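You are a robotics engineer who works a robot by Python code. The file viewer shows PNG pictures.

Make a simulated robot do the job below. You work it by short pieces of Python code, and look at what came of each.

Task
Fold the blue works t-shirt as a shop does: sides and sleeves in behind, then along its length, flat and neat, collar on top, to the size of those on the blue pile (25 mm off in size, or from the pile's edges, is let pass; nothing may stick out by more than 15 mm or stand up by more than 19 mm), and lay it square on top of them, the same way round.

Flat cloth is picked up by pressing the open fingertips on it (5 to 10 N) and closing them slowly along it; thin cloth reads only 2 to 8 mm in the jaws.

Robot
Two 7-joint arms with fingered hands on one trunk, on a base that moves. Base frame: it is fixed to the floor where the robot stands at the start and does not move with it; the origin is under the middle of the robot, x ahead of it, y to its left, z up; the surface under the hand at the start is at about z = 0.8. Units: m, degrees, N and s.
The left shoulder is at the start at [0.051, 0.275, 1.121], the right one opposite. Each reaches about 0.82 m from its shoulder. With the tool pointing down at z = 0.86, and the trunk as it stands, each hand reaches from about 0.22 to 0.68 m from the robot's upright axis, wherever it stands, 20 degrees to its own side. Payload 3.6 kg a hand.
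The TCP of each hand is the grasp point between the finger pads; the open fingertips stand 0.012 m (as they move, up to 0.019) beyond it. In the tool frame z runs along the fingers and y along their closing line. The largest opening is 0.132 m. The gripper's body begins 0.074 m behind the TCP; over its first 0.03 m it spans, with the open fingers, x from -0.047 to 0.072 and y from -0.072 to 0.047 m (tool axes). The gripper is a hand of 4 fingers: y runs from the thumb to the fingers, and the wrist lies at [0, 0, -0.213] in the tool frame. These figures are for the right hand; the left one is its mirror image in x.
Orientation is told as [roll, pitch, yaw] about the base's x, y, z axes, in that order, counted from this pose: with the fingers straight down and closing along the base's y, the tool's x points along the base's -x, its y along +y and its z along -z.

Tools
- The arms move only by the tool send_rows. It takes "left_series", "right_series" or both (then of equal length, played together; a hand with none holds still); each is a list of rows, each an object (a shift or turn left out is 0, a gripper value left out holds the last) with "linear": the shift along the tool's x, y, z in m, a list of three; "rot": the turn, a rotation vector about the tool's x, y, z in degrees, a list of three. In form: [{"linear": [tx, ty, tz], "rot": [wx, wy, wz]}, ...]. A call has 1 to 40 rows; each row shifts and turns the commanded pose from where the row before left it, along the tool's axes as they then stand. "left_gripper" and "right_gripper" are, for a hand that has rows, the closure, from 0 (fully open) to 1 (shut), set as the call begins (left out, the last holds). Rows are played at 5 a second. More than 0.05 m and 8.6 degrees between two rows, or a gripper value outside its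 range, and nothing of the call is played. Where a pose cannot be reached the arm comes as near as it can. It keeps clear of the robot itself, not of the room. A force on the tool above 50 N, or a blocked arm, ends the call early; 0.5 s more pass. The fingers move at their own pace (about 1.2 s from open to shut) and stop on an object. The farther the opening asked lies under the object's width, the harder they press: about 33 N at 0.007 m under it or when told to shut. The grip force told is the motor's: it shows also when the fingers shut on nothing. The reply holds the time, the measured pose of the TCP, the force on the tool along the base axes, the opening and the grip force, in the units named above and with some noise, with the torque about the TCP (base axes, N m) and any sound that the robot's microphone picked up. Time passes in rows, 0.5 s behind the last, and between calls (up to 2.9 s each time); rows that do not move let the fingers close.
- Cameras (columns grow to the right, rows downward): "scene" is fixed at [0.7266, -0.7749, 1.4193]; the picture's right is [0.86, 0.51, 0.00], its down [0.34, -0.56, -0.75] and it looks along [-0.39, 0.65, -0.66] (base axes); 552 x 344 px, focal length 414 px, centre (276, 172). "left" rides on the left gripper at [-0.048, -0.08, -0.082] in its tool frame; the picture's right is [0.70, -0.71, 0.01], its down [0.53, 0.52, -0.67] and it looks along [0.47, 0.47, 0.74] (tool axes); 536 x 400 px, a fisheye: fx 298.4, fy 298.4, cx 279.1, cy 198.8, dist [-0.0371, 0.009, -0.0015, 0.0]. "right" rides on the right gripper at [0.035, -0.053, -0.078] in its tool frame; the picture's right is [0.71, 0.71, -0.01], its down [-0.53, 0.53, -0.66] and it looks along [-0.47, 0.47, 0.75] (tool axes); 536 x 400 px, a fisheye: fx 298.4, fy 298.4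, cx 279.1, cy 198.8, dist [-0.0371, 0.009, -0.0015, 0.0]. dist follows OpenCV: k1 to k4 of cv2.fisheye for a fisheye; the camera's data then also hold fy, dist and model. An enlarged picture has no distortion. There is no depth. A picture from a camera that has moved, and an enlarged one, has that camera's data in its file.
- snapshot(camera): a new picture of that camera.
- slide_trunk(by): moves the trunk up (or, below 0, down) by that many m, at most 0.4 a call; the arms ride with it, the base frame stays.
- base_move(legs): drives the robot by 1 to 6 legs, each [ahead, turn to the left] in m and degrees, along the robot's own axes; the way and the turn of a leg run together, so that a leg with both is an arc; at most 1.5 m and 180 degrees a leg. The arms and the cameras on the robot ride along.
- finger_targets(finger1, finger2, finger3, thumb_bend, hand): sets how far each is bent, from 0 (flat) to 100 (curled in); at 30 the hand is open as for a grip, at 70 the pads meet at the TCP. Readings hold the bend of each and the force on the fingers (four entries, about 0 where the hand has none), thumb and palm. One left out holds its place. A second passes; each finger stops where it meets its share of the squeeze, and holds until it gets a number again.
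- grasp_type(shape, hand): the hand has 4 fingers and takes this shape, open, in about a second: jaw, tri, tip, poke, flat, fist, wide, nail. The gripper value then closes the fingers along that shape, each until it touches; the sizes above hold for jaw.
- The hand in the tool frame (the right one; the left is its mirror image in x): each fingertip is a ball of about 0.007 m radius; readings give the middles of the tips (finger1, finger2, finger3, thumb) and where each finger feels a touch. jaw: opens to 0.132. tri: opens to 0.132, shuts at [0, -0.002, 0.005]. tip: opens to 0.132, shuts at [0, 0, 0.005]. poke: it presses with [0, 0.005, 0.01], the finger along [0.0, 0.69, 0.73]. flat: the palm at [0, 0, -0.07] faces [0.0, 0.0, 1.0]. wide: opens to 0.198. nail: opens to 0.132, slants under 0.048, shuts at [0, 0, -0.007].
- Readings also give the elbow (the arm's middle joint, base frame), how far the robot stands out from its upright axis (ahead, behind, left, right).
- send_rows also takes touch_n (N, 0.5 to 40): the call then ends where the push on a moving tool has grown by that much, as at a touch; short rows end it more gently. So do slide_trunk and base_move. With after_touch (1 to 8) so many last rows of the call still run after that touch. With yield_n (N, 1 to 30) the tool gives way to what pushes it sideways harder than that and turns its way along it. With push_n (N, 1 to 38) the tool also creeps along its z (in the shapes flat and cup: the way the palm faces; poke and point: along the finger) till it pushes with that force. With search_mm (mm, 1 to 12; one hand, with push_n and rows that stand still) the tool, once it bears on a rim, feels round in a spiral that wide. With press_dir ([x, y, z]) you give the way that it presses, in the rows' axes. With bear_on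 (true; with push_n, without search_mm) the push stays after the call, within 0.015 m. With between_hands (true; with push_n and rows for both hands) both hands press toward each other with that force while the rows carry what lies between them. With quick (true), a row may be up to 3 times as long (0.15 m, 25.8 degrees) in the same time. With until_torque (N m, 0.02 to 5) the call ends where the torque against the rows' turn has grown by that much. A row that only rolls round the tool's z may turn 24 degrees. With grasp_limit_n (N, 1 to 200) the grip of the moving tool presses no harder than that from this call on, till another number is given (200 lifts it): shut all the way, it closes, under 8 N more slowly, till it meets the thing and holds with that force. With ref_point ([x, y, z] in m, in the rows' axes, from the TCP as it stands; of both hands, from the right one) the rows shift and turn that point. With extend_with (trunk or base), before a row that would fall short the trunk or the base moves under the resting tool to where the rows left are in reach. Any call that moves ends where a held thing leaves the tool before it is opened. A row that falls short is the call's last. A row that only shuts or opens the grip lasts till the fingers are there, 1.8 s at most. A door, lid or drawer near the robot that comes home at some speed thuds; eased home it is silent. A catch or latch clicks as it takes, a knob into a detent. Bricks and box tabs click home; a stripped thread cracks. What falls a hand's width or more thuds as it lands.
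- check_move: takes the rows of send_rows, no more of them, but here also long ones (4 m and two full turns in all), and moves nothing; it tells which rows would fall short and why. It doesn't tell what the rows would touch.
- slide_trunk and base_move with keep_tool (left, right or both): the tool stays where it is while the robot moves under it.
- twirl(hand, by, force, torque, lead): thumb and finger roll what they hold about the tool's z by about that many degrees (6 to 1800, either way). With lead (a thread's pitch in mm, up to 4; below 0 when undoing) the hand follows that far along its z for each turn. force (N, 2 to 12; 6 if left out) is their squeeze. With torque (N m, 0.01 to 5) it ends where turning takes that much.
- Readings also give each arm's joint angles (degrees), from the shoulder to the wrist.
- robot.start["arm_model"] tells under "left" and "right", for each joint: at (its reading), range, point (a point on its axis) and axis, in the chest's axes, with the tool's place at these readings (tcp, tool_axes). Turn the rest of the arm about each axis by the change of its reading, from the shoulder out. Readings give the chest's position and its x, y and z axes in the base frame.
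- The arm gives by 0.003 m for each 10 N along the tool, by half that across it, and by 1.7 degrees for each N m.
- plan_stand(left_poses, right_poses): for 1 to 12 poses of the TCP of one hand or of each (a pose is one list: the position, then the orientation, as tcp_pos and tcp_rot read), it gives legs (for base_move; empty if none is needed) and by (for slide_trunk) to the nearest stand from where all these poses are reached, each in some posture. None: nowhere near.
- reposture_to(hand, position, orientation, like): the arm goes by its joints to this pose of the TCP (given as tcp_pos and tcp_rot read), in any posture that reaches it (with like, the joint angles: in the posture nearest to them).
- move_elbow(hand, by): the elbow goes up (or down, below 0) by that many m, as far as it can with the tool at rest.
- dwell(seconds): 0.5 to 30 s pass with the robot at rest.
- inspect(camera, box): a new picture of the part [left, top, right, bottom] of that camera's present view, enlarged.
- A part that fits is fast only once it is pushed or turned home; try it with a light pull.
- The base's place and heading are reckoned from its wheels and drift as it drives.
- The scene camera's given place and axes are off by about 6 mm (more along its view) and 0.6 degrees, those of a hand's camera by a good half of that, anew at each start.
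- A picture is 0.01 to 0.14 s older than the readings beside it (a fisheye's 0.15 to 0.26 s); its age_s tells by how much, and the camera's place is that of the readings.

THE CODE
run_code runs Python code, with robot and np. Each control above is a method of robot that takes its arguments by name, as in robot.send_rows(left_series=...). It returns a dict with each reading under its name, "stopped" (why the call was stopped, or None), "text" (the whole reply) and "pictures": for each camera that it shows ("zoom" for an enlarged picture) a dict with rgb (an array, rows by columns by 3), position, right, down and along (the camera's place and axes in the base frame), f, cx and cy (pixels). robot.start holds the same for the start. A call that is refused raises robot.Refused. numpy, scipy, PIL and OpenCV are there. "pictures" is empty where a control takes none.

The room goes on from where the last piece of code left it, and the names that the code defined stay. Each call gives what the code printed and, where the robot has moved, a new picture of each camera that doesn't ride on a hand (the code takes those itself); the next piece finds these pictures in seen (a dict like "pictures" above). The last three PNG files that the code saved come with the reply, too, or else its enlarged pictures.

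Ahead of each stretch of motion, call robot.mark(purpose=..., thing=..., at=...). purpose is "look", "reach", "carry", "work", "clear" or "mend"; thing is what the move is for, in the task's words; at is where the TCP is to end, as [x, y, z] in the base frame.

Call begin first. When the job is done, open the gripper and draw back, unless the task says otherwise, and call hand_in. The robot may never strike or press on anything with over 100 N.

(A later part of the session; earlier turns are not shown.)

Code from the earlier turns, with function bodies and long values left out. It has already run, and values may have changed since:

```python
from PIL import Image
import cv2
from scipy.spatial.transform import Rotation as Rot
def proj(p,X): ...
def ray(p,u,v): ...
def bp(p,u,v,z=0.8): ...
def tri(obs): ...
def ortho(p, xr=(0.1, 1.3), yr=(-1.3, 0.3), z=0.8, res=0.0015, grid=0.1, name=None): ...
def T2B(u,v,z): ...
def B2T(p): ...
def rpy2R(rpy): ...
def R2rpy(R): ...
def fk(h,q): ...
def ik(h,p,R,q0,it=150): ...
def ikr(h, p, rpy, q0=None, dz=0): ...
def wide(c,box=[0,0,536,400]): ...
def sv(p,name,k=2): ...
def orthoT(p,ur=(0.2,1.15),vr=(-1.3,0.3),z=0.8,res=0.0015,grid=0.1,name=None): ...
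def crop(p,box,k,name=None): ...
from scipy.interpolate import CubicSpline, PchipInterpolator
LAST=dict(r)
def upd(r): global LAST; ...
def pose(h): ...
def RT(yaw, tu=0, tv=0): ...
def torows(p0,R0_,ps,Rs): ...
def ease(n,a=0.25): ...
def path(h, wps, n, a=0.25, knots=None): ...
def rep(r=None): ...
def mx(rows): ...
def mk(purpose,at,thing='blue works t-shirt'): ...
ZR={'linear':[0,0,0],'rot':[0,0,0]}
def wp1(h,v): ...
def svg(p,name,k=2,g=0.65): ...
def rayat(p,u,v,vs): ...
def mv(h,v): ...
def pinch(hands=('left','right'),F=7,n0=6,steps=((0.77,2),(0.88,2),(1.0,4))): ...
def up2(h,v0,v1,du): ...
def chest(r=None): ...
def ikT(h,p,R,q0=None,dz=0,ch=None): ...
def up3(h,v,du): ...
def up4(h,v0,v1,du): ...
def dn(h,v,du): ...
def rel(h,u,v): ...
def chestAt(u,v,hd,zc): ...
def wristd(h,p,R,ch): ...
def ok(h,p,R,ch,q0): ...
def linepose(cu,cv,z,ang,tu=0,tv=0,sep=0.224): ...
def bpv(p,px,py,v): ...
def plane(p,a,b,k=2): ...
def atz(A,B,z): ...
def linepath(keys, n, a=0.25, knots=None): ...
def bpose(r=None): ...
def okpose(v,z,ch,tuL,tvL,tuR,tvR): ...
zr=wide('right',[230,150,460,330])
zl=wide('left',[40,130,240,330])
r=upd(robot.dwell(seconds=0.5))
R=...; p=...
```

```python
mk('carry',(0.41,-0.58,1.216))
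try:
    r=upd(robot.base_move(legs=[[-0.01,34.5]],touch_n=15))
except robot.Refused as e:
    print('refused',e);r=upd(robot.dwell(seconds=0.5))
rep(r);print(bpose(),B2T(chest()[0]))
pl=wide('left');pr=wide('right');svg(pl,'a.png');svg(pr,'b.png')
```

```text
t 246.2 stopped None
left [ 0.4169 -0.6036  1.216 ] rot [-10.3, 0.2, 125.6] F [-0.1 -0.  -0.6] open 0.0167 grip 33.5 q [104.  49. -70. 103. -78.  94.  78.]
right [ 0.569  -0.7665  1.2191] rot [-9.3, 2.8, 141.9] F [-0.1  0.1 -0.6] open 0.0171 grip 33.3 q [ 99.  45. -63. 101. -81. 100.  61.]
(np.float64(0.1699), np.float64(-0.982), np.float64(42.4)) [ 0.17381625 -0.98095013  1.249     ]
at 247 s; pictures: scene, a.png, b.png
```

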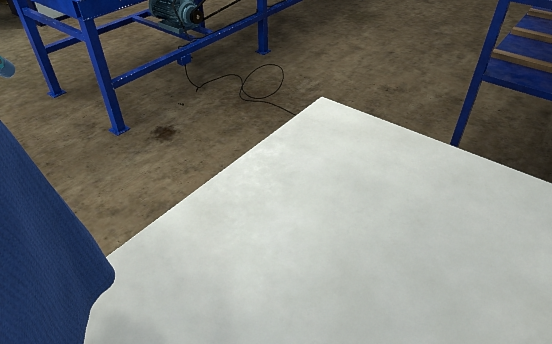

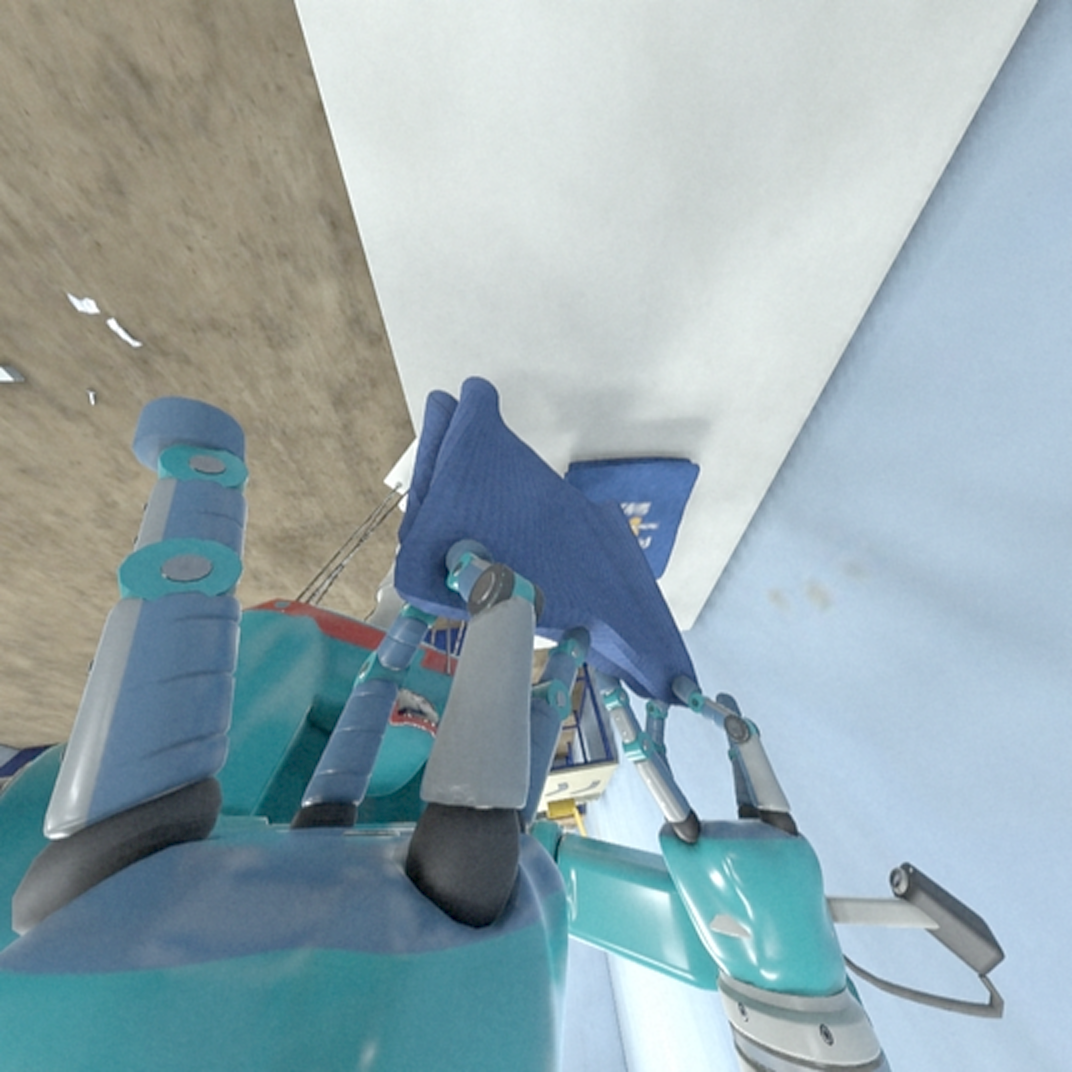

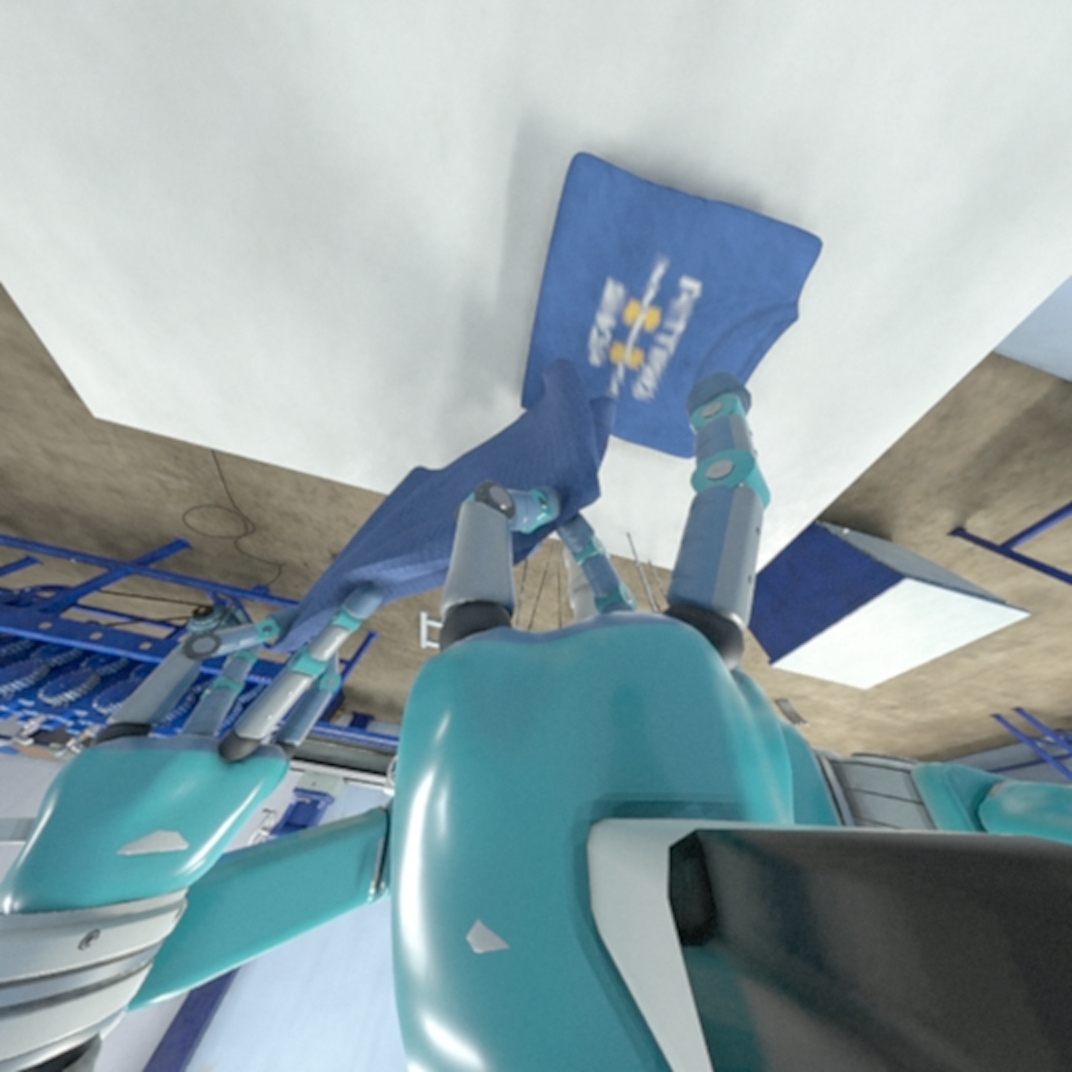

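```python
fr=robot.snapshot(camera='right')['pictures']['right'];pr=wide('right');pl=wide('left')
A=orthoT(pl,ur=(0.5,0.92),vr=(-1.13,-0.62),z=0.85,res=0.0006,grid=0.05)
B=orthoT(pr,ur=(0.5,0.92),vr=(-1.13,-0.62),z=0.85,res=0.0006,grid=0.05)
Image.fromarray(A).save('a.png');Image.fromarray(B).save('b.png')
ch=chest()
for v,z in [(-1.05,1.21),(-1.04,1.165),(-0.97,1.115),(-0.9,1.05),(-0.8,0.96),(-0.735,0.885)]:
    print(v,z,[(tv,)+okpose(v,z,ch,9,tv,9,tv) for tv in (0,-15,-25,-35)])
for zc in (1.2,1.15,1.1):
    c2=chestAt(0.168,-0.982,42.4,zc);print(zc,[(tv,)+okpose(-0.735,0.885,c2,9,tv,9,tv) for tv in (0,-8,-15)],okpose(-1.04,1.165,c2,9,-30,9,-20))
```

```text
-1.05 1.21 [(0, (-147, 0.63), (23, 0.435)), (-15, (-44, 0.605), (14, 0.451)), (-25, (6, 0.591), (10, 0.463)), (-35, (11, 0.58), (6, 0.475))]
-1.04 1.165 [(0, (-111, 0.616), (29, 0.423)), (-15, (2, 0.593), (19, 0.441)), (-25, (8, 0.58), (14, 0.456)), (-35, (12, 0.57), (10, 0.471))]
-0.97 1.115 [(0, (5, 0.58), (35, 0.438)), (-15, (13, 0.563), (25, 0.466)), (-25, (17, 0.555), (19, 0.485)), (-35, (20, 0.55), (14, 0.506))]
-0.9 1.05 [(0, (13, 0.556), (40, 0.469)), (-15, (20, 0.545), (29, 0.503)), (-25, (23, 0.543), (23, 0.528)), (-35, (25, 0.545), (16, 0.553))]
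-0.8 0.96 [(0, (21, 0.548), (46, 0.539)), (-15, (26, 0.548), (32, 0.58)), (-25, (28, 0.555), (-4, 0.609)), (-35, (29, 0.565), (-31, 0.639))]
-0.735 0.885 [(0, (22, 0.565), (41, 0.601)), (-15, (26, 0.573), (-38, 0.645)), (-25, (25, 0.584), (-65, 0.676)), (-35, (21, 0.6), (-91, 0.707))]
1.2 [(0, (26, 0.552), (45, 0.587)), (-8, (28, 0.555), (-5, 0.609)), (-15, (30, 0.559), (-24, 0.63))] ((10, 0.585), (12, 0.461))
1.15 [(0, (29, 0.543), (41, 0.579)), (-8, (32, 0.545), (33, 0.602)), (-15, (33, 0.549), (-15, 0.622))] ((8, 0.597), (7, 0.479))
1.1 [(0, (32, 0.537), (38, 0.575)), (-8, (35, 0.539), (29, 0.598)), (-15, (36, 0.543), (-11, 0.618))] ((-7, 0.614), (2, 0.503))
at 248 s; pictures: a.png, b.png
```

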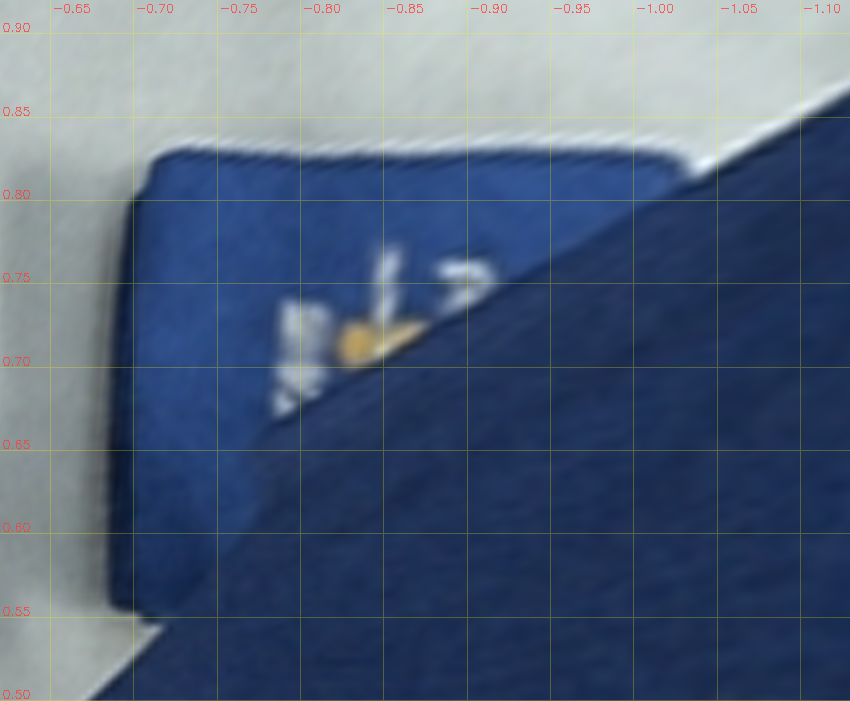

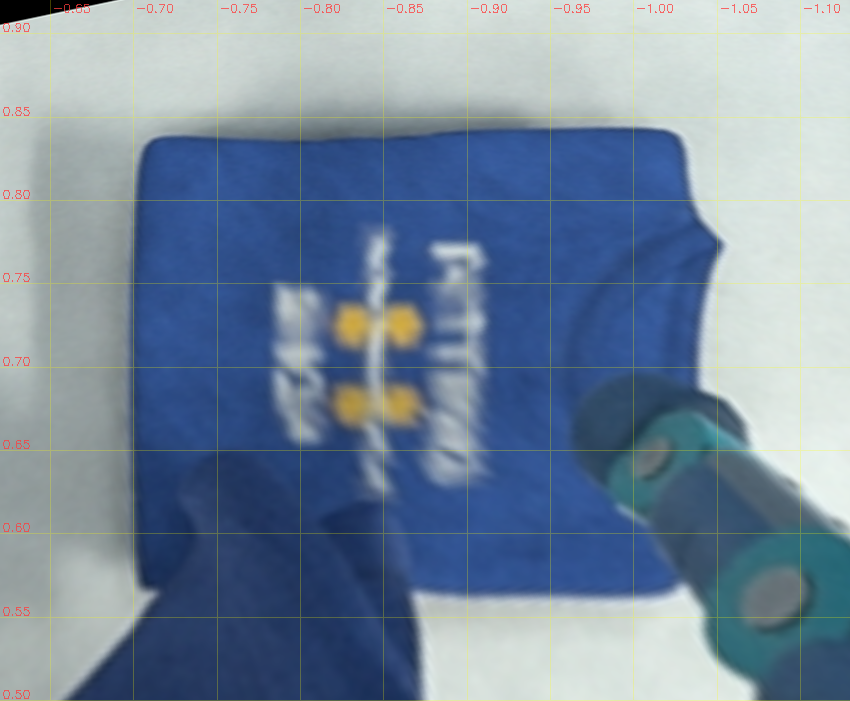

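```python
pl_,pr_=[B2T(pose(h)[0]) for h in ('left','right')];c0=(pl_+pr_)/2;ang0=np.degrees(np.arctan2(*(pl_-pr_)[[1,0]]));print(c0,ang0,np.linalg.norm(pl_-pr_))
zl_=pose('left')[1][:,2];tu0,tv0=np.degrees(np.arcsin(B2T(zl_)[:2]));print(tu0,tv0)
rl,rr=linepath([(c0[0],c0[1],1.2176,ang0,tu0,tv0),(0.615,-0.84,1.217,157,10,-10),(0.697,-1.035,1.212,180,10,-27)],26)
c=robot.check_move(left_series=rl,right_series=rr);print(c['text'][:900],mx(rl),mx(rr))
```

```text
[ 0.49294897 -0.68506909  1.21755   ] 133.01565085724047 0.22285928295675722
7.314648966980008 6.634782043270924
left hand would fall short: row 19, 20, 21, 22, 23, 24, 25 (row 19: the arm would meet the robot's body; short by 0.024 m and 3.0 degrees; no clear posture reaches the last pose from here; it does with the tool turned by [-25.0, -16.0, 6.0] degrees about the base axes; with extend_with the robot looks for a place from which the rows are in reach)
left fingertips at the last pose, as now bent (base frame): [[0.373, -1.09, 1.192], [0.452, -1.109, 1.212], [0.534, -1.111, 1.223], [0.455, -1.096, 1.205]]
right fingertips at the last pose, as now bent (base frame): [[0.748, -1.119, 1.215], [0.674, -1.134, 1.218], [0.6, -1.14, 1.209], [0.673, -1.121, 1.211]] (np.float64(0.026), np.float64(3.0)) (np.float64(0.02), np.float64(3.0))
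at 248 s; pictures: scene
```

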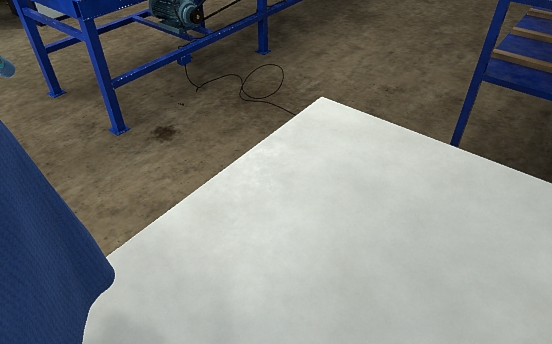

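```python
def short(c):
    t=c['text'];return 'OK' if t.startswith('every') else t.split('\n')[0][:230]
def trial(v,z,tu,tv,hand='left'):
    rl,rr=linepath([(c0[0],c0[1],1.2176,ang0,tu0,tv0),(0.615,(v-0.685)/2+0.02,(1.2176+z)/2,157,(tu+tu0)/2,tv*0.55),(0.697,v,z,180,tu,tv)],26)
    return short(robot.check_move(**{hand+'_series':rl if hand=='left' else rr}))
for a in [(-1.035,1.2,10,-40),(-1.035,1.2,10,-55),(-1.035,1.2,0,-45),(-1.035,1.2,-10,-45),(-1.035,1.12,10,-45),(-1.035,1.3,10,-45),(-1.0,1.17,10,-30),(-0.95,1.12,10,-30),(-0.9,1.05,10,-20)]:
    print(a,trial(*a))
```

```text
(-1.035, 1.2, 10, -40) left hand would fall short: row 15, 16, 17, 18, 19, 20, 21, 22, 23, 24, 25 (row 15: the arm would meet the other arm; short by 0.024 m and 3.0 degrees; no clear posture reaches the last pose from here; it does with the base 0.2 m 
(-1.035, 1.2, 10, -55) left hand would fall short: row 16, 17, 18, 19, 20, 21, 22, 23, 24, 25 (row 16: the arm would meet the other arm; short by 0.023 m and 3.0 degrees; no clear posture reaches the last pose from here; it does with the base 0.3 m ahea
(-1.035, 1.2, 0, -45) left hand would fall short: row 14, 15, 16, 17, 18, 19, 20, 21, 22, 23, 24, 25 (row 14: the arm would meet the other arm; short by 0.004 m and 1.0 degrees; no clear posture reaches the last pose from here; it does with the tool tu
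(-1.035, 1.2, -10, -45) left hand would fall short: row 14, 15, 16, 17, 18, 19, 20, 21, 22, 23, 24, 25 (row 14: the arm would meet the other arm; short by 0.013 m and 2.0 degrees; no clear posture reaches the last pose from here; with extend_with the rob
(-1.035, 1.12, 10, -45) left hand would fall short: row 15, 16, 17, 18, 19, 20, 21, 22, 23, 24, 25 (row 15: the arm would meet the other arm; short by 0.019 m and 3.0 degrees; no clear posture reaches the last pose from here; it does with the base 0.2 m 
(-1.035, 1.3, 10, -45) left hand would fall short: row 14, 15, 16, 17, 18, 19, 20, 21, 22, 23, 24, 25 (row 14: the arm would meet the other arm; short by 0.017 m and 2.0 degrees; no clear posture reaches the last pose from here; it does with the base 0.
(-1.0, 1.17, 10, -30) left hand would fall short: row 15, 16, 17, 18, 19, 20, 21, 22, 23, 24, 25 (row 15: the arm would meet the other arm; short by 0.017 m and 2.0 degrees; no clear posture reaches the last pose from here; it does with the base 0.3 m 
(-0.95, 1.12, 10, -30) left hand would fall short: row 16, 17, 18, 19, 20, 21, 22, 23, 24, 25 (row 16: the arm would meet the other arm; short by 0.017 m and 2.0 degrees; no clear posture reaches the last pose from here; it does with the base 0.1 m ahea
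(-0.9, 1.05, 10, -20) left hand would fall short: row 16, 17, 18, 19, 20, 21, 22, 23, 24, 25 (row 16: the arm would meet the other arm; short by 0.02 m and 3.0 degrees; no clear posture reaches the last pose from here; it does with the base 0.1 m ahead
at 248 s; pictures: scene
```

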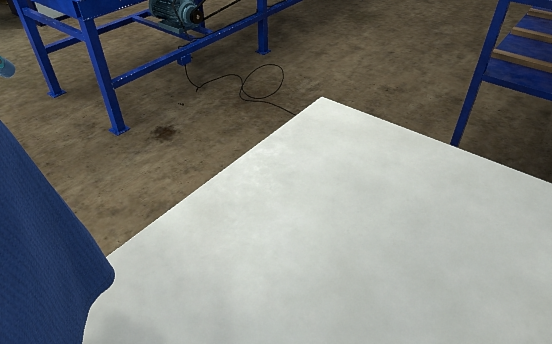

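```python
def short(c):
    t=c['text'];return 'OK' if t.startswith('every') else ' | '.join(l[:260] for l in t.split('\n') if 'fall short' in l)
def linepath2(keys,n,a=0.25,knots=None):
    # keys: (cu,cv,z,ang,tuL,tvL,tuR,tvR[,sep])
    K=np.array([list(k)+[0.223]*(9-len(k)) for k in keys],float)
    d=np.linspace(0,1,len(K)) if knots is None else np.array(knots,float)
    s=np.clip(ease(n,a),0,1);X=PchipInterpolator(d,K)(s)
    out={}
    for h,i in (('left',4),('right',6)):
        Ls=[linepose(*x[:4],x[i],x[i+1],x[8])[h] for x in X];p0,R0_=pose(h)
        out[h]=torows(p0,R0_,[T2B(*l[0]) for l in Ls],[l[1] for l in Ls])
    return out['left'],out['right']
K0=(c0[0],c0[1],1.2176,ang0,tu0,tv0,tu0,tv0)
def trial(v,z,tu,tv,tvr=-15,n=26):
    rl,rr=linepath2([K0,(0.615,(v-0.685)/2+0.02,(1.2176+z)/2,157,(tu+tu0)/2,tv*0.55,9,tvr*0.4),(0.697,v,z,180,tu,tv,10,tvr)],n)
    return short(robot.check_move(left_series=rl,right_series=rr))
for a in [(-1.035,1.2,10,-40),(-1.035,1.2,10,-55),(-1.035,1.2,0,-45),(-1.035,1.2,-10,-45),(-1.035,1.12,10,-45),(-1.035,1.3,10,-45),(-1.0,1.17,10,-30),(-0.95,1.12,10,-30),(-0.9,1.05,10,-20)]:
    print(a,trial(*a))
```

```text
(-1.035, 1.2, 10, -40) left hand would fall short: row 20, 21, 22, 23, 24, 25 (row 20: the arm would meet the robot's body; short by 0.004 m and 0.0 degrees; no clear posture reaches the last pose from here; it does with the base 0.2 m ahead and 0.0 to the left and the trunk moved b
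(-1.035, 1.2, 10, -55) left hand would fall short: row 22, 23, 24, 25 (row 22: the arm would meet the robot's body; short by 0.015 m and 2.0 degrees; no clear posture reaches the last pose from here; it does with the base 0.3 m ahead and 0.0 to the left and the trunk moved by -0.15;
(-1.035, 1.2, 0, -45) left hand would fall short: row 20, 21, 22, 23, 24, 25 (row 20: the arm would meet the robot's body; short by 0.024 m and 3.0 degrees; no clear posture reaches the last pose from here; it does with the tool turned by [-23.0, -12.0, 15.0] degrees about the base
(-1.035, 1.2, -10, -45) left hand would fall short: row 18, 19, 20, 21, 22, 23, 24, 25 (row 18: the arm would meet the robot's body; short by 0.003 m and 0.0 degrees; no clear posture reaches the last pose from here; with extend_with the robot looks for a place from which the rows ar
(-1.035, 1.12, 10, -45) left hand would fall short: row 21, 22, 23, 24, 25 (row 21: the arm would meet the robot's body; short by 0.007 m and 1.0 degrees; no clear posture reaches the last pose from here; it does with the base 0.2 m ahead and 0.0 to the left and the trunk moved by -0
(-1.035, 1.3, 10, -45) left hand would fall short: row 20, 21, 22, 23, 24, 25 (row 20: the arm would meet the robot's body; short by 0.018 m and 2.0 degrees; no clear posture reaches the last pose from here; it does with the base 0.3 m ahead and 0.0 to the left and the trunk moved b
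(-1.0, 1.17, 10, -30) left hand would fall short: row 21, 22, 23, 24, 25 (row 21: the arm would meet the robot's body; short by 0.018 m and 2.0 degrees; no clear posture reaches the last pose from here; it does with the base 0.3 m ahead and 0.0 to the left and the trunk moved by -0
(-0.95, 1.12, 10, -30) left hand would fall short: row 24, 25 (row 24: the arm would meet the robot's body; short by 0.009 m and 1.0 degrees; no clear posture reaches the last pose from here; it does with the base 0.1 m ahead and 0.0 to the left and the trunk moved by -0.15; it does
(-0.9, 1.05, 10, -20) OK
at 248 s; pictures: scene
```

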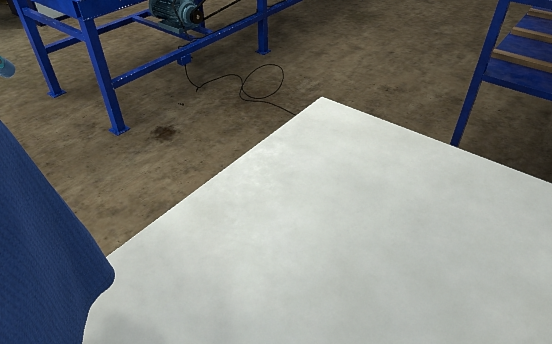

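```python
for a in [(-1.02,1.21,12,-65,-30),(-1.02,1.21,12,-75,-30),(-1.02,1.21,16,-60,-30),(-1.02,1.21,20,-55,-30),(-1.035,1.21,20,-65,-30),(-1.035,1.21,15,-75,-30),(-1.02,1.17,12,-65,-30),(-1.02,1.17,15,-60,-35),(-1.02,1.17,15,-55,-45)]:
    print(a,trial(*a,n=30)[:330])
```

```text
(-1.02, 1.21, 12, -65, -30) left hand would fall short: row 27, 28, 29 (row 27: the arm would meet the robot's body; short by 0.009 m and 1.0 degrees; no clear posture reaches the last pose from here; it does with the base 0.2 m ahead and 0.0 to the left and the trunk moved by -0.3; it d
(-1.02, 1.21, 12, -75, -30) left hand would fall short: row 27, 28, 29 (row 27: the arm would meet the robot's body; short by 0.009 m and 1.0 degrees; no clear posture reaches the last pose from here; it does with the base 0.1 m ahead and 0.0 to the left and the trunk moved by -0.3; it d
(-1.02, 1.21, 16, -60, -30) left hand would fall short: row 27, 28, 29 (row 27: the arm would meet the robot's body; short by 0.004 m and 0.0 degrees; no clear posture reaches the last pose from here; it does with the base 0.2 m ahead and 0.0 to the left and the trunk moved by -0.15; it 
(-1.02, 1.21, 20, -55, -30) left hand would fall short: row 28, 29 (row 28: the arm would meet the robot's body; short by 0.006 m and 1.0 degrees; no clear posture reaches the last pose from here; it does with the base 0.1 m ahead and 0.0 to the left and the trunk moved by -0.15; it does
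(-1.035, 1.21, 20, -65, -30) left hand would fall short: row 27, 28, 29 (row 27: the arm would meet the robot's body; short by 0.007 m and 1.0 degrees; no clear posture reaches the last pose from here; it does with the base 0.2 m ahead and 0.0 to the left and the trunk moved by -0.3; it d
(-1.035, 1.21, 15, -75, -30) left hand would fall short: row 26, 27, 28, 29 (row 26: the arm would meet the robot's body; short by 0.006 m and 1.0 degrees; no clear posture reaches the last pose from here; it does with the base 0.2 m ahead and 0.0 to the left and the trunk moved by -0.3; 
(-1.02, 1.17, 12, -65, -30) left hand would fall short: row 27, 28, 29 (row 27: the arm would meet the robot's body; short by 0.008 m and 1.0 degrees; no clear posture reaches the last pose from here; it does with the base 0.1 m ahead and 0.0 to the left and the trunk moved by -0.3; it d
(-1.02, 1.17, 15, -60, -35) left hand would fall short: row 28, 29 (row 28: the arm would meet the robot's body; short by 0.008 m and 1.0 degrees; no clear posture reaches the last pose from here; it does with the base 0.1 m ahead and 0.0 to the left and the trunk moved by -0.3; it does 
(-1.02, 1.17, 15, -55, -45) left hand would fall short: row 27, 28, 29 (row 27: the arm would meet the robot's body; short by 0.007 m and 1.0 degrees; no clear posture reaches the last pose from here; it does with the base 0.2 m ahead and 0.0 to the left and the trunk moved by -0.3; it d
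at 248 s; pictures: scene
```

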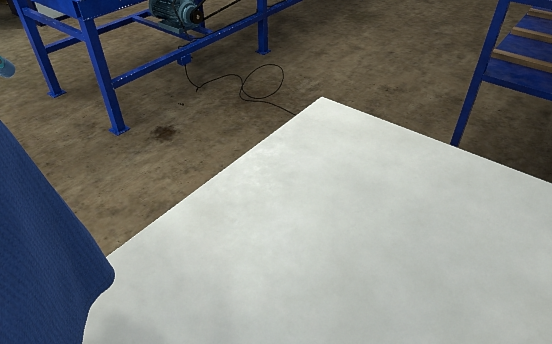

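```python
bn=np.array(bpose(),float)
def emu(keys,base,n=30,dz=0):
    # keys given in the table frame for a robot standing at base=(u,v,heading); returns check from the present pose
    dl=bn[2]-base[2];Rz=Rot.from_rotvec([0,0,np.radians(dl)]).as_matrix()
    o_new=T2B(base[0],base[1],0);o_now=T2B(bn[0],bn[1],0)
    out={}
    for h,i in (('left',4),('right',6)):
        wps=[]
        for x in keys:
            p,R=linepose(*x[:4],x[i],x[i+1],0.223)[h]
            wps.append((B2T(o_now+Rz@(T2B(*p)-o_new))+[0,0,dz],Rz@R))
        out[h]=path(h,wps,n,a=0.01)
    return short(robot.check_move(left_series=out['left'],right_series=out['right']))
for hd in (15,20,25,30):
    b=(0.165,-0.965,hd)
    for tv in (-15,-30):
        print(hd,tv,'P1',emu([(0.697,-1.04,1.21,180,10,tv,10,-15)],b,20)[:130])
    for v,z in [(-0.92,1.07),(-0.88,1.03),(-0.84,0.99)]:
        print('   M',v,emu([(0.697,v,z,180,10,-15,10,-5)],b,20)[:130])
```

```text
15 -15 P1 OK
15 -30 P1 OK
   M -0.92 OK
   M -0.88 right hand would fall short: row 20 (row 20: the arm is stretched; short by 0.013 m and 3.0 degrees; no clear posture reaches the 
   M -0.84 right hand would fall short: row 18, 19, 20 (row 18: the arm is stretched; short by 0.016 m and 4.0 degrees; no clear posture reac
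20 -15 P1 left hand would fall short: row 19, 20 (row 19: the arm would meet the robot's body; short by 0.008 m and 2.0 degrees; no clear po
20 -30 P1 OK
   M -0.92 OK
   M -0.88 OK
   M -0.84 right hand would fall short: row 19, 20 (row 19: the arm is stretched; short by 0.003 m and 0.0 degrees; no clear posture reaches 
25 -15 P1 left hand would fall short: row 17, 18, 19, 20 (row 17: the arm would meet the robot's body; short by 0.008 m and 1.0 degrees; no 
25 -30 P1 OK
   M -0.92 OK
   M -0.88 OK
   M -0.84 OK
30 -15 P1 left hand would fall short: row 16, 17, 18, 19, 20 (row 16: the arm would meet the robot's body; short by 0.02 m and 3.0 degrees; 
30 -30 P1 left hand would fall short: row 18, 19, 20 (row 18: the arm would meet the robot's body; short by 0.008 m and 1.0 degrees; no clea
   M -0.92 OK
   M -0.88 OK
   M -0.84 OK
at 248 s; pictures: scene
```

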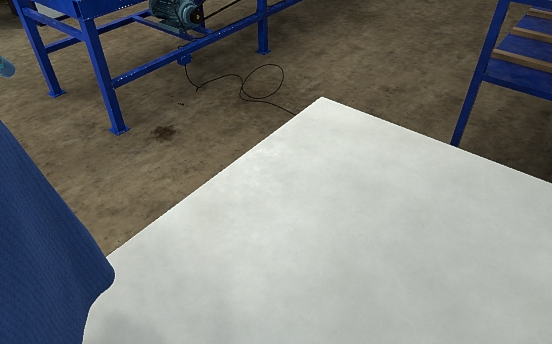

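```python
for b in [(0.172,-0.985,44),(0.172,-0.985,47),(0.172,-0.985,50)]:
    for dz in (0,0.1):
        print(b,dz,'M',[emu([(0.697,v,z,180,10,-25,10,-8)],b,20,dz)[:22] for v,z in [(-0.88,1.03),(-0.86,1.01),(-0.84,0.99)]])
        print('    E',[emu([(0.697,-0.82,0.98,180,10,-25,10,-8),(0.697,-0.735,0.89,180,10,-25,10,tv)],b,26,dz)[:22] for tv in (-5,-10,-15,-20,-25)])
```

```text
(0.172, -0.985, 44) 0 M ['OK', 'OK', 'OK']
    E ['OK', 'right hand would fall ', 'right hand would fall ', 'right hand would fall ', 'right hand would fall ']
(0.172, -0.985, 44) 0.1 M ['OK', 'OK', 'OK']
    E ['OK', 'OK', 'right hand would fall ', 'right hand would fall ', 'right hand would fall ']
(0.172, -0.985, 47) 0 M ['left hand would fall s', 'OK', 'OK']
    E ['OK', 'OK', 'right hand would fall ', 'right hand would fall ', 'right hand would fall ']
(0.172, -0.985, 47) 0.1 M ['left hand would fall s', 'OK', 'OK']
    E ['OK', 'OK', 'OK', 'right hand would fall ', 'right hand would fall ']
(0.172, -0.985, 50) 0 M ['left hand would fall s', 'left hand would fall s', 'left hand would fall s']
    E ['left hand would fall s', 'left hand would fall s', 'left hand would fall s', 'left hand would fall s', 'left hand would fall s']
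(0.172, -0.985, 50) 0.1 M ['left hand would fall s', 'left hand would fall s', 'left hand would fall s']
    E ['left hand would fall s', 'left hand would fall s', 'left hand would fall s', 'left hand would fall s', 'left hand would fall s']
at 248 s; pictures: scene
```

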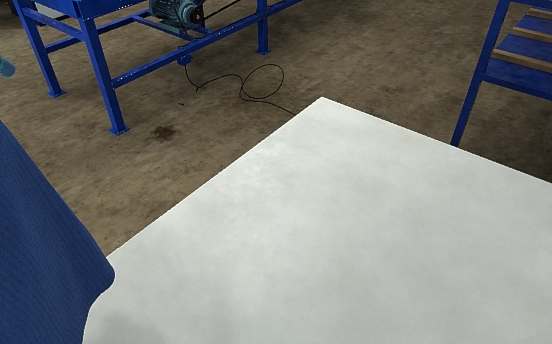

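```python
mk('carry',(0.53,-0.70,1.216))
try:
    r=upd(robot.base_move(legs=[[-0.012,-20.5]],touch_n=15))
except robot.Refused as e:
    print('refused',e);r=upd(robot.dwell(seconds=0.5))
rep(r);print(bpose(),B2T(chest()[0]))
def present():
    a,b=[B2T(pose(h)[0]) for h in ('left','right')];c=(a+b)/2;ang=np.degrees(np.arctan2(*(a-b)[[1,0]]))%360
    t=[]
    for h in ('left','right'):
        z=B2T(pose(h)[1][:,2]);tu=np.degrees(np.arctan2(z[0],-z[2]));tv=np.degrees(np.arcsin(z[1]));t+=[tu,tv]
    return (c[0],c[1],c[2],ang,*t,np.linalg.norm((a-b)[:2]))
K0=present();print(np.round(K0,3))
rl,rr=linepath2([K0,((K0[0]+0.697)/2+0.005,(K0[1]-1.04)/2+0.005,1.217,(K0[3]+180)/2,10,-15,10,-7),(0.697,-1.04,1.212,180,10,-28,10,-18)],26)
c=robot.check_move(left_series=rl,right_series=rr);print(short(c),mx(rl),mx(rr))
if short(c)=='OK':
    mk('carry',(0.586,-1.04,1.209))
    r=upd(robot.send_rows(left_series=rl+[ZR]*2,right_series=rr+[ZR]*2));rep(r)
    pl=wide('left');pr=wide('right');svg(pl,'a.png');svg(pr,'b.png')
```

```text
t 251.4 stopped None
left [ 0.5213 -0.7025  1.2161] rot [-10.4, 0.2, 104.8] F [-0.1 -0.4 -0.7] open 0.0167 grip 32.9 q [104.  49. -70. 103. -78.  94.  78.]
right [ 0.6047 -0.9089  1.2193] rot [-9.4, 2.9, 121.2] F [-0.   0.3 -0.6] open 0.0167 grip 32.9 q [ 99.  46. -63. 101. -81. 100.  60.]
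(np.float64(0.1577), np.float64(-0.9688), np.float64(21.7)) [ 0.15921211 -0.96747425  1.2488    ]
[  0.563  -0.806   1.218 112.01    9.321   3.637   8.791   3.402   0.223]
OK (np.float64(0.02), np.float64(4.0)) (np.float64(0.015), np.float64(3.7))
t 257.8 stopped None
left [ 0.5884 -1.0399  1.2094] rot [28.5, 10.7, 172.8] F [ 0.3  0.3 -0.4] open 0.0163 grip 33.0 q [110.   8. -69.  68. -71.  66. 149.]
right [ 0.8092 -1.0391  1.2153] rot [20.2, 4.7, -171.0] F [-0.1 -0.  -0.6] open 0.0167 grip 32.9 q [104.  45. -85.  59. -90. 105. -52.]
at 259 s; pictures: scene, a.png, b.png
```

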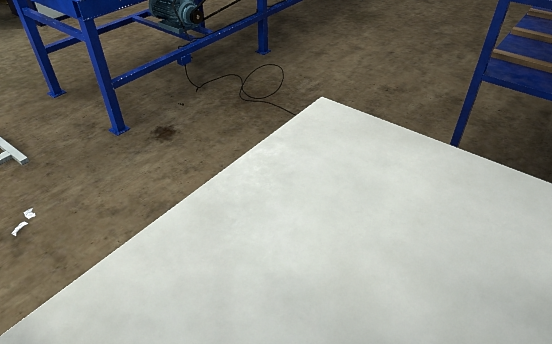

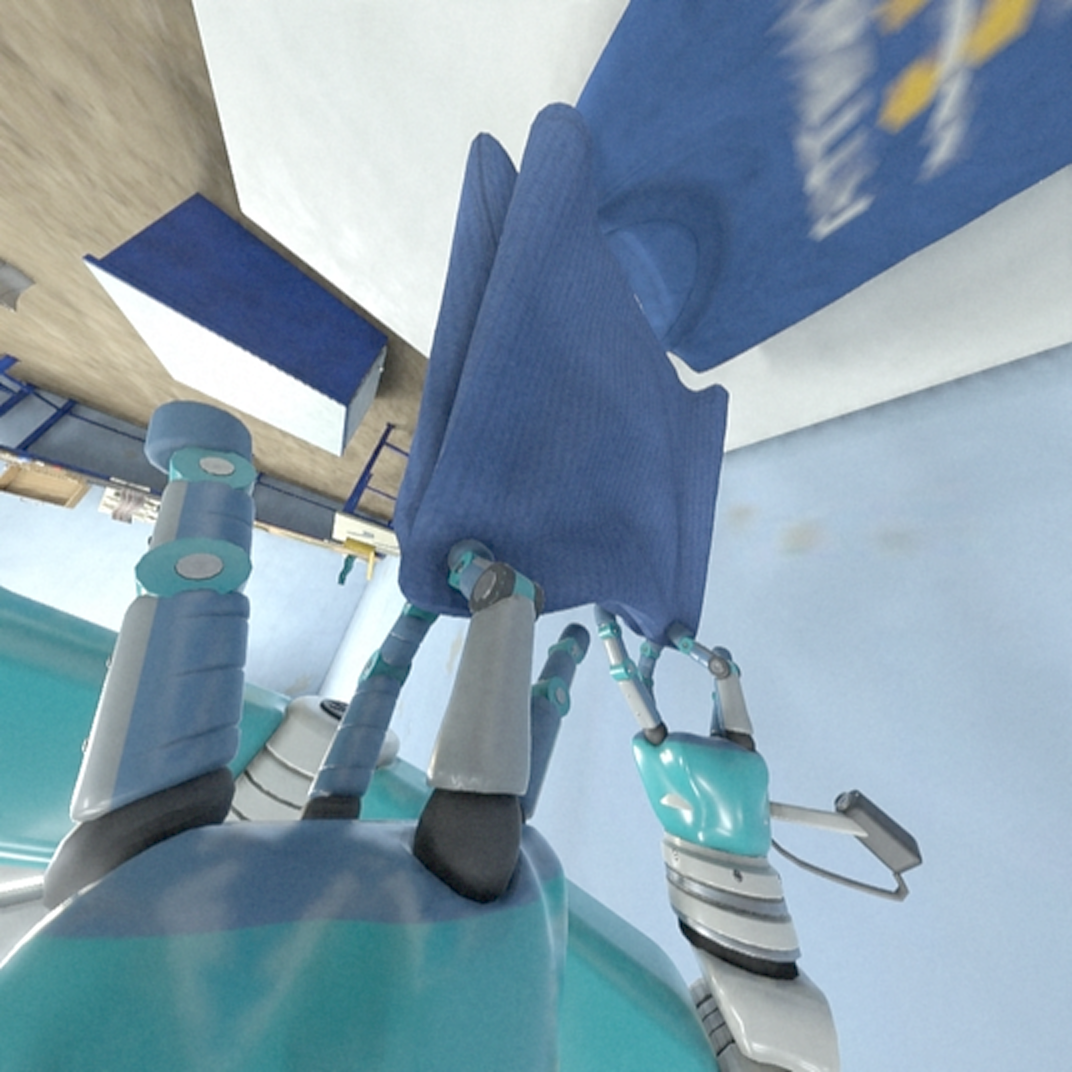

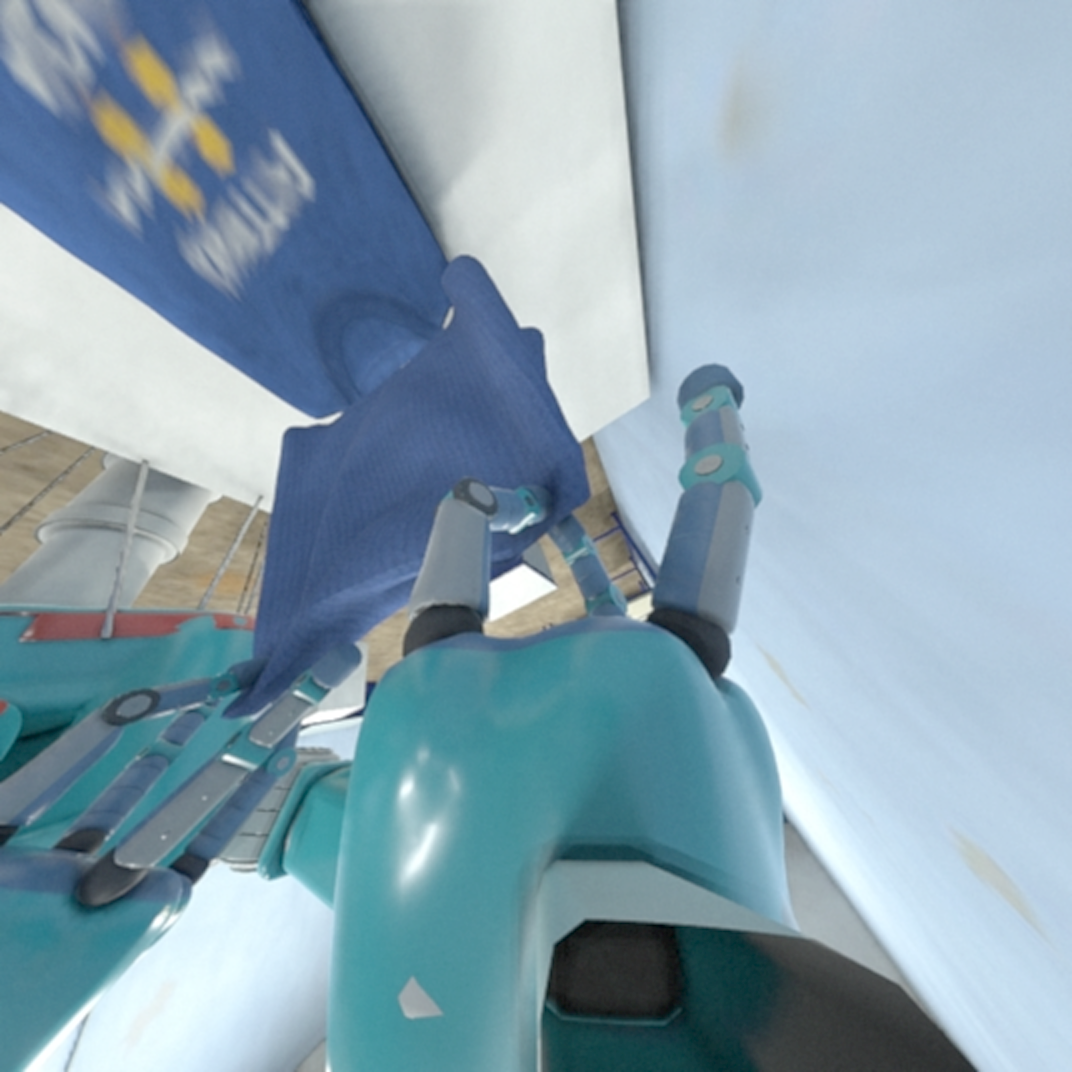

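```python
pl=wide('left');pr=wide('right')
def tri2(p1,a,p2,b,k=2):
    o1=np.array(p1['position']);o2=np.array(p2['position']);d1=ray(p1,a[0]/k,a[1]/k);d2=ray(p2,b[0]/k,b[1]/k)
    t=np.linalg.lstsq(np.c_[d1,-d2],o2-o1,rcond=None)[0];x1=o1+t[0]*d1;x2=o2+t[1]*d2
    return B2T((x1+x2)/2).round(3),np.linalg.norm(x1-x2).round(3)
print('near hem',tri2(pl,(558,103),pr,(289,429)));print('far hem',tri2(pl,(722,386),pr,(465,257)))
print('dot',tri2(pl,(912,93),pr,(212,145)))
A=orthoT(pl,ur=(0.5,0.92),vr=(-1.15,-0.75),z=0.85,res=0.0007,grid=0.05)
B=orthoT(pr,ur=(0.5,0.92),vr=(-1.15,-0.75),z=0.85,res=0.0007,grid=0.05)
Image.fromarray((255*(np.hstack([A,B])/255.)**0.65).astype(np.uint8)).save('c.png')
svg(pl,'a.png');svg(pr,'b.png')
print(B2T(np.array(pl['position'])),B2T(np.array(pr['position'])))
```

```text
near hem (array([ 0.539, -1.01 ,  0.87 ]), np.float64(0.008))
far hem (array([ 0.861, -1.004,  0.854]), np.float64(0.004))
dot (array([ 0.721, -0.854,  0.836]), np.float64(0.003))
[ 0.54390102 -0.92563     1.2278    ] [ 0.83058006 -0.94253287  1.2904    ]
at 259 s; pictures: c.png, a.png, b.png
```

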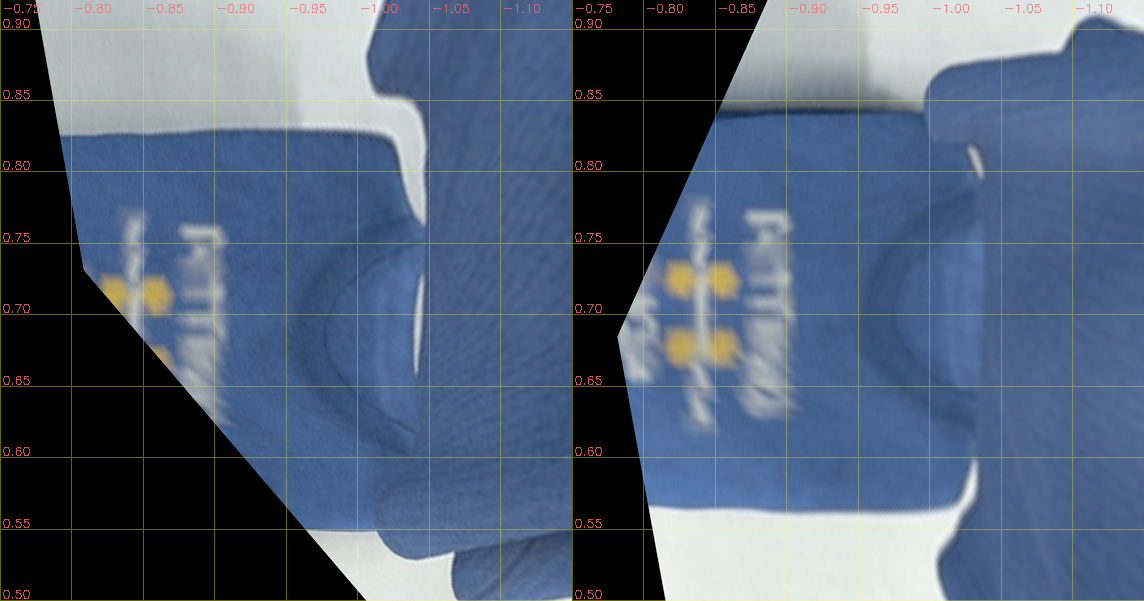

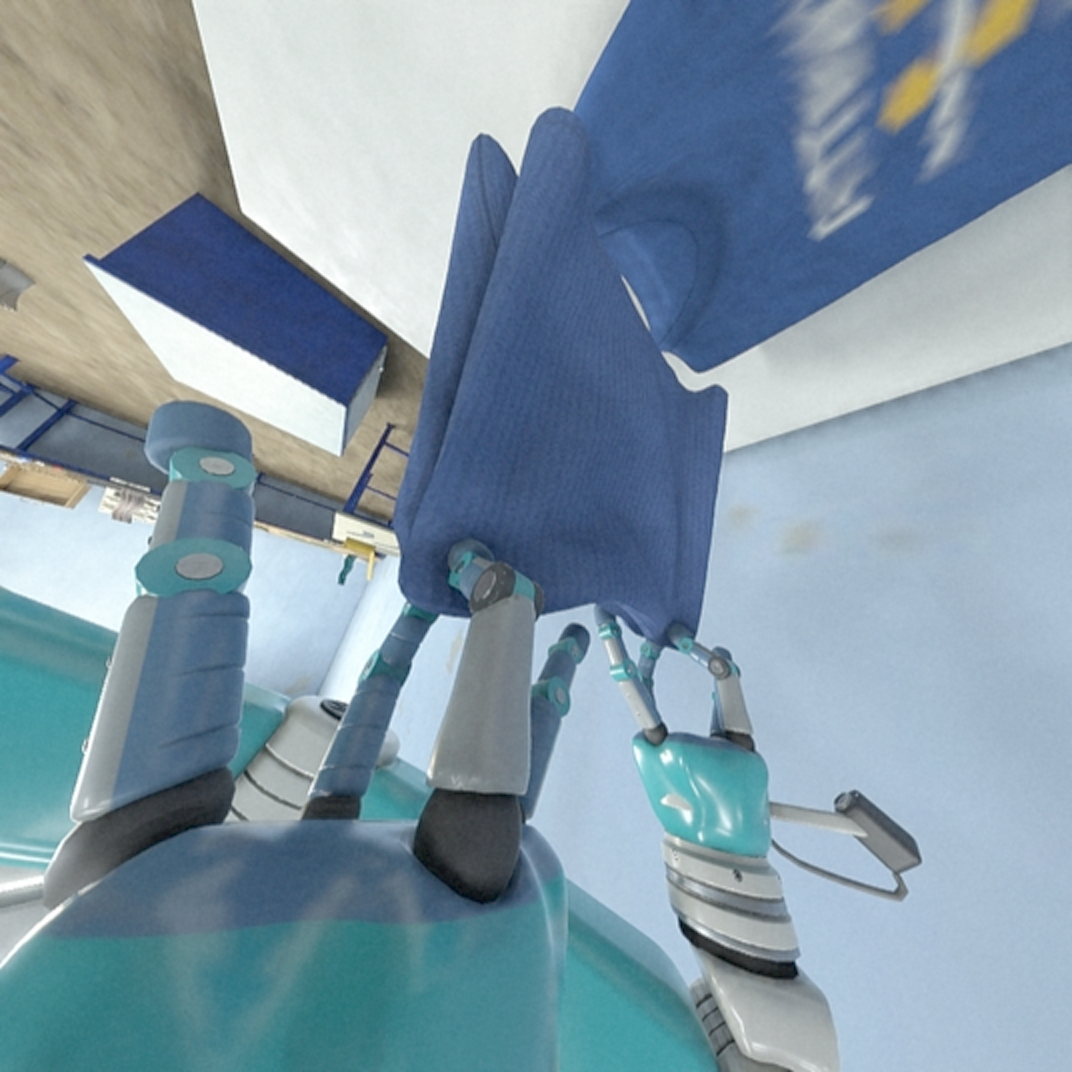

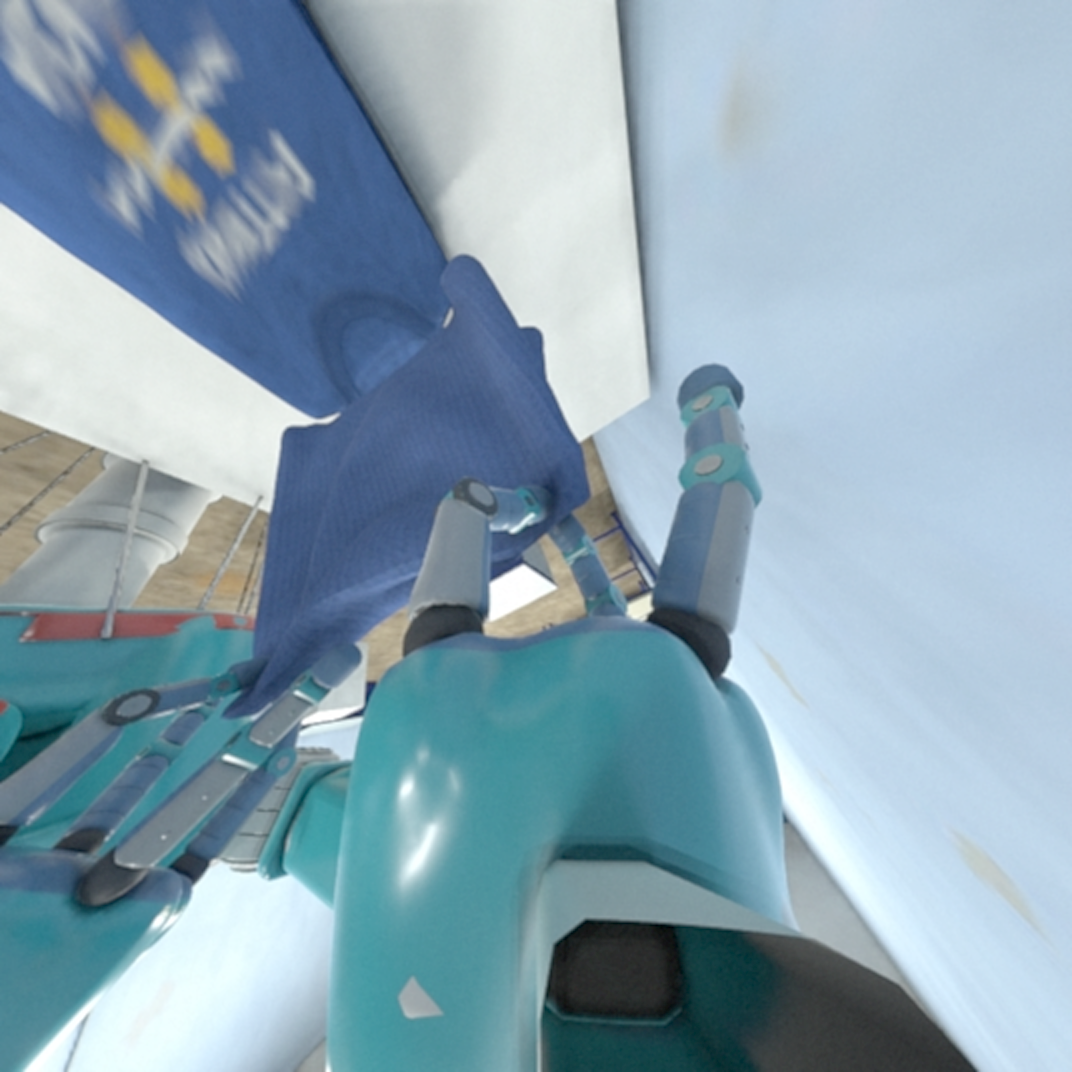

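```python
zl=wide('left',[190,0,330,110]);svg(zl,'a.png',g=0.55)
zr=wide('right',[150,0,330,150]);svg(zr,'b.png',g=0.55)
def ongrid(p,px,zs=(0.87,0.90,0.93),k=2): return [B2T(bp(p,px[0]/k,px[1]/k,z)).round(3)[:2].tolist() for z in zs]
for nm,p,px in [('Lsh tip',pl,(482,134)),('Lsh out',pl,(467,165)),('Lhem out',pl,(535,125)),('Rsh',pr,(541,332)),('Rhem',pr,(480,265))]: print(nm,ongrid(p,px))
def onv(p,px,vs,k=2): return [bpv(p,px[0]/k,px[1]/k,v).tolist() for v in vs]
for px in [(398,590),(396,520),(412,450),(430,355),(450,250)]: print(px,onv(pl,px,(-1.05,-1.07)))
for px in [(588,498),(580,445),(548,375)]: print(px,onv(pr,px,(-1.05,-1.07)))
```

```text
Lsh tip [[0.501, -1.064], [0.504, -1.052], [0.508, -1.041]]
Lsh out [[0.498, -1.087], [0.501, -1.073], [0.505, -1.06]]
Lhem out [[0.531, -1.032], [0.532, -1.023], [0.533, -1.014]]
Rsh [[0.907, -1.108], [0.901, -1.096], [0.896, -1.084]]
Rhem [[0.871, -1.013], [0.868, -1.008], [0.865, -1.003]]
(398, 590) [[0.566, -1.05, 1.226], [0.57, -1.07, 1.226]]
(396, 520) [[0.555, -1.05, 1.197], [0.557, -1.07, 1.192]]
(412, 450) [[0.549, -1.05, 1.162], [0.55, -1.07, 1.152]]
(430, 355) [[0.538, -1.05, 1.107], [0.537, -1.07, 1.087]]
(450, 250) [[0.523, -1.05, 1.03], [0.52, -1.07, 0.999]]
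(588, 498) [[0.836, -1.05, 1.21], [0.837, -1.07, 1.195]]
(580, 445) [[0.848, -1.05, 1.173], [0.852, -1.07, 1.151]]
(548, 375) [[0.86, -1.05, 1.086], [0.866, -1.07, 1.048]]
at 259 s; pictures: a.png, b.png
```

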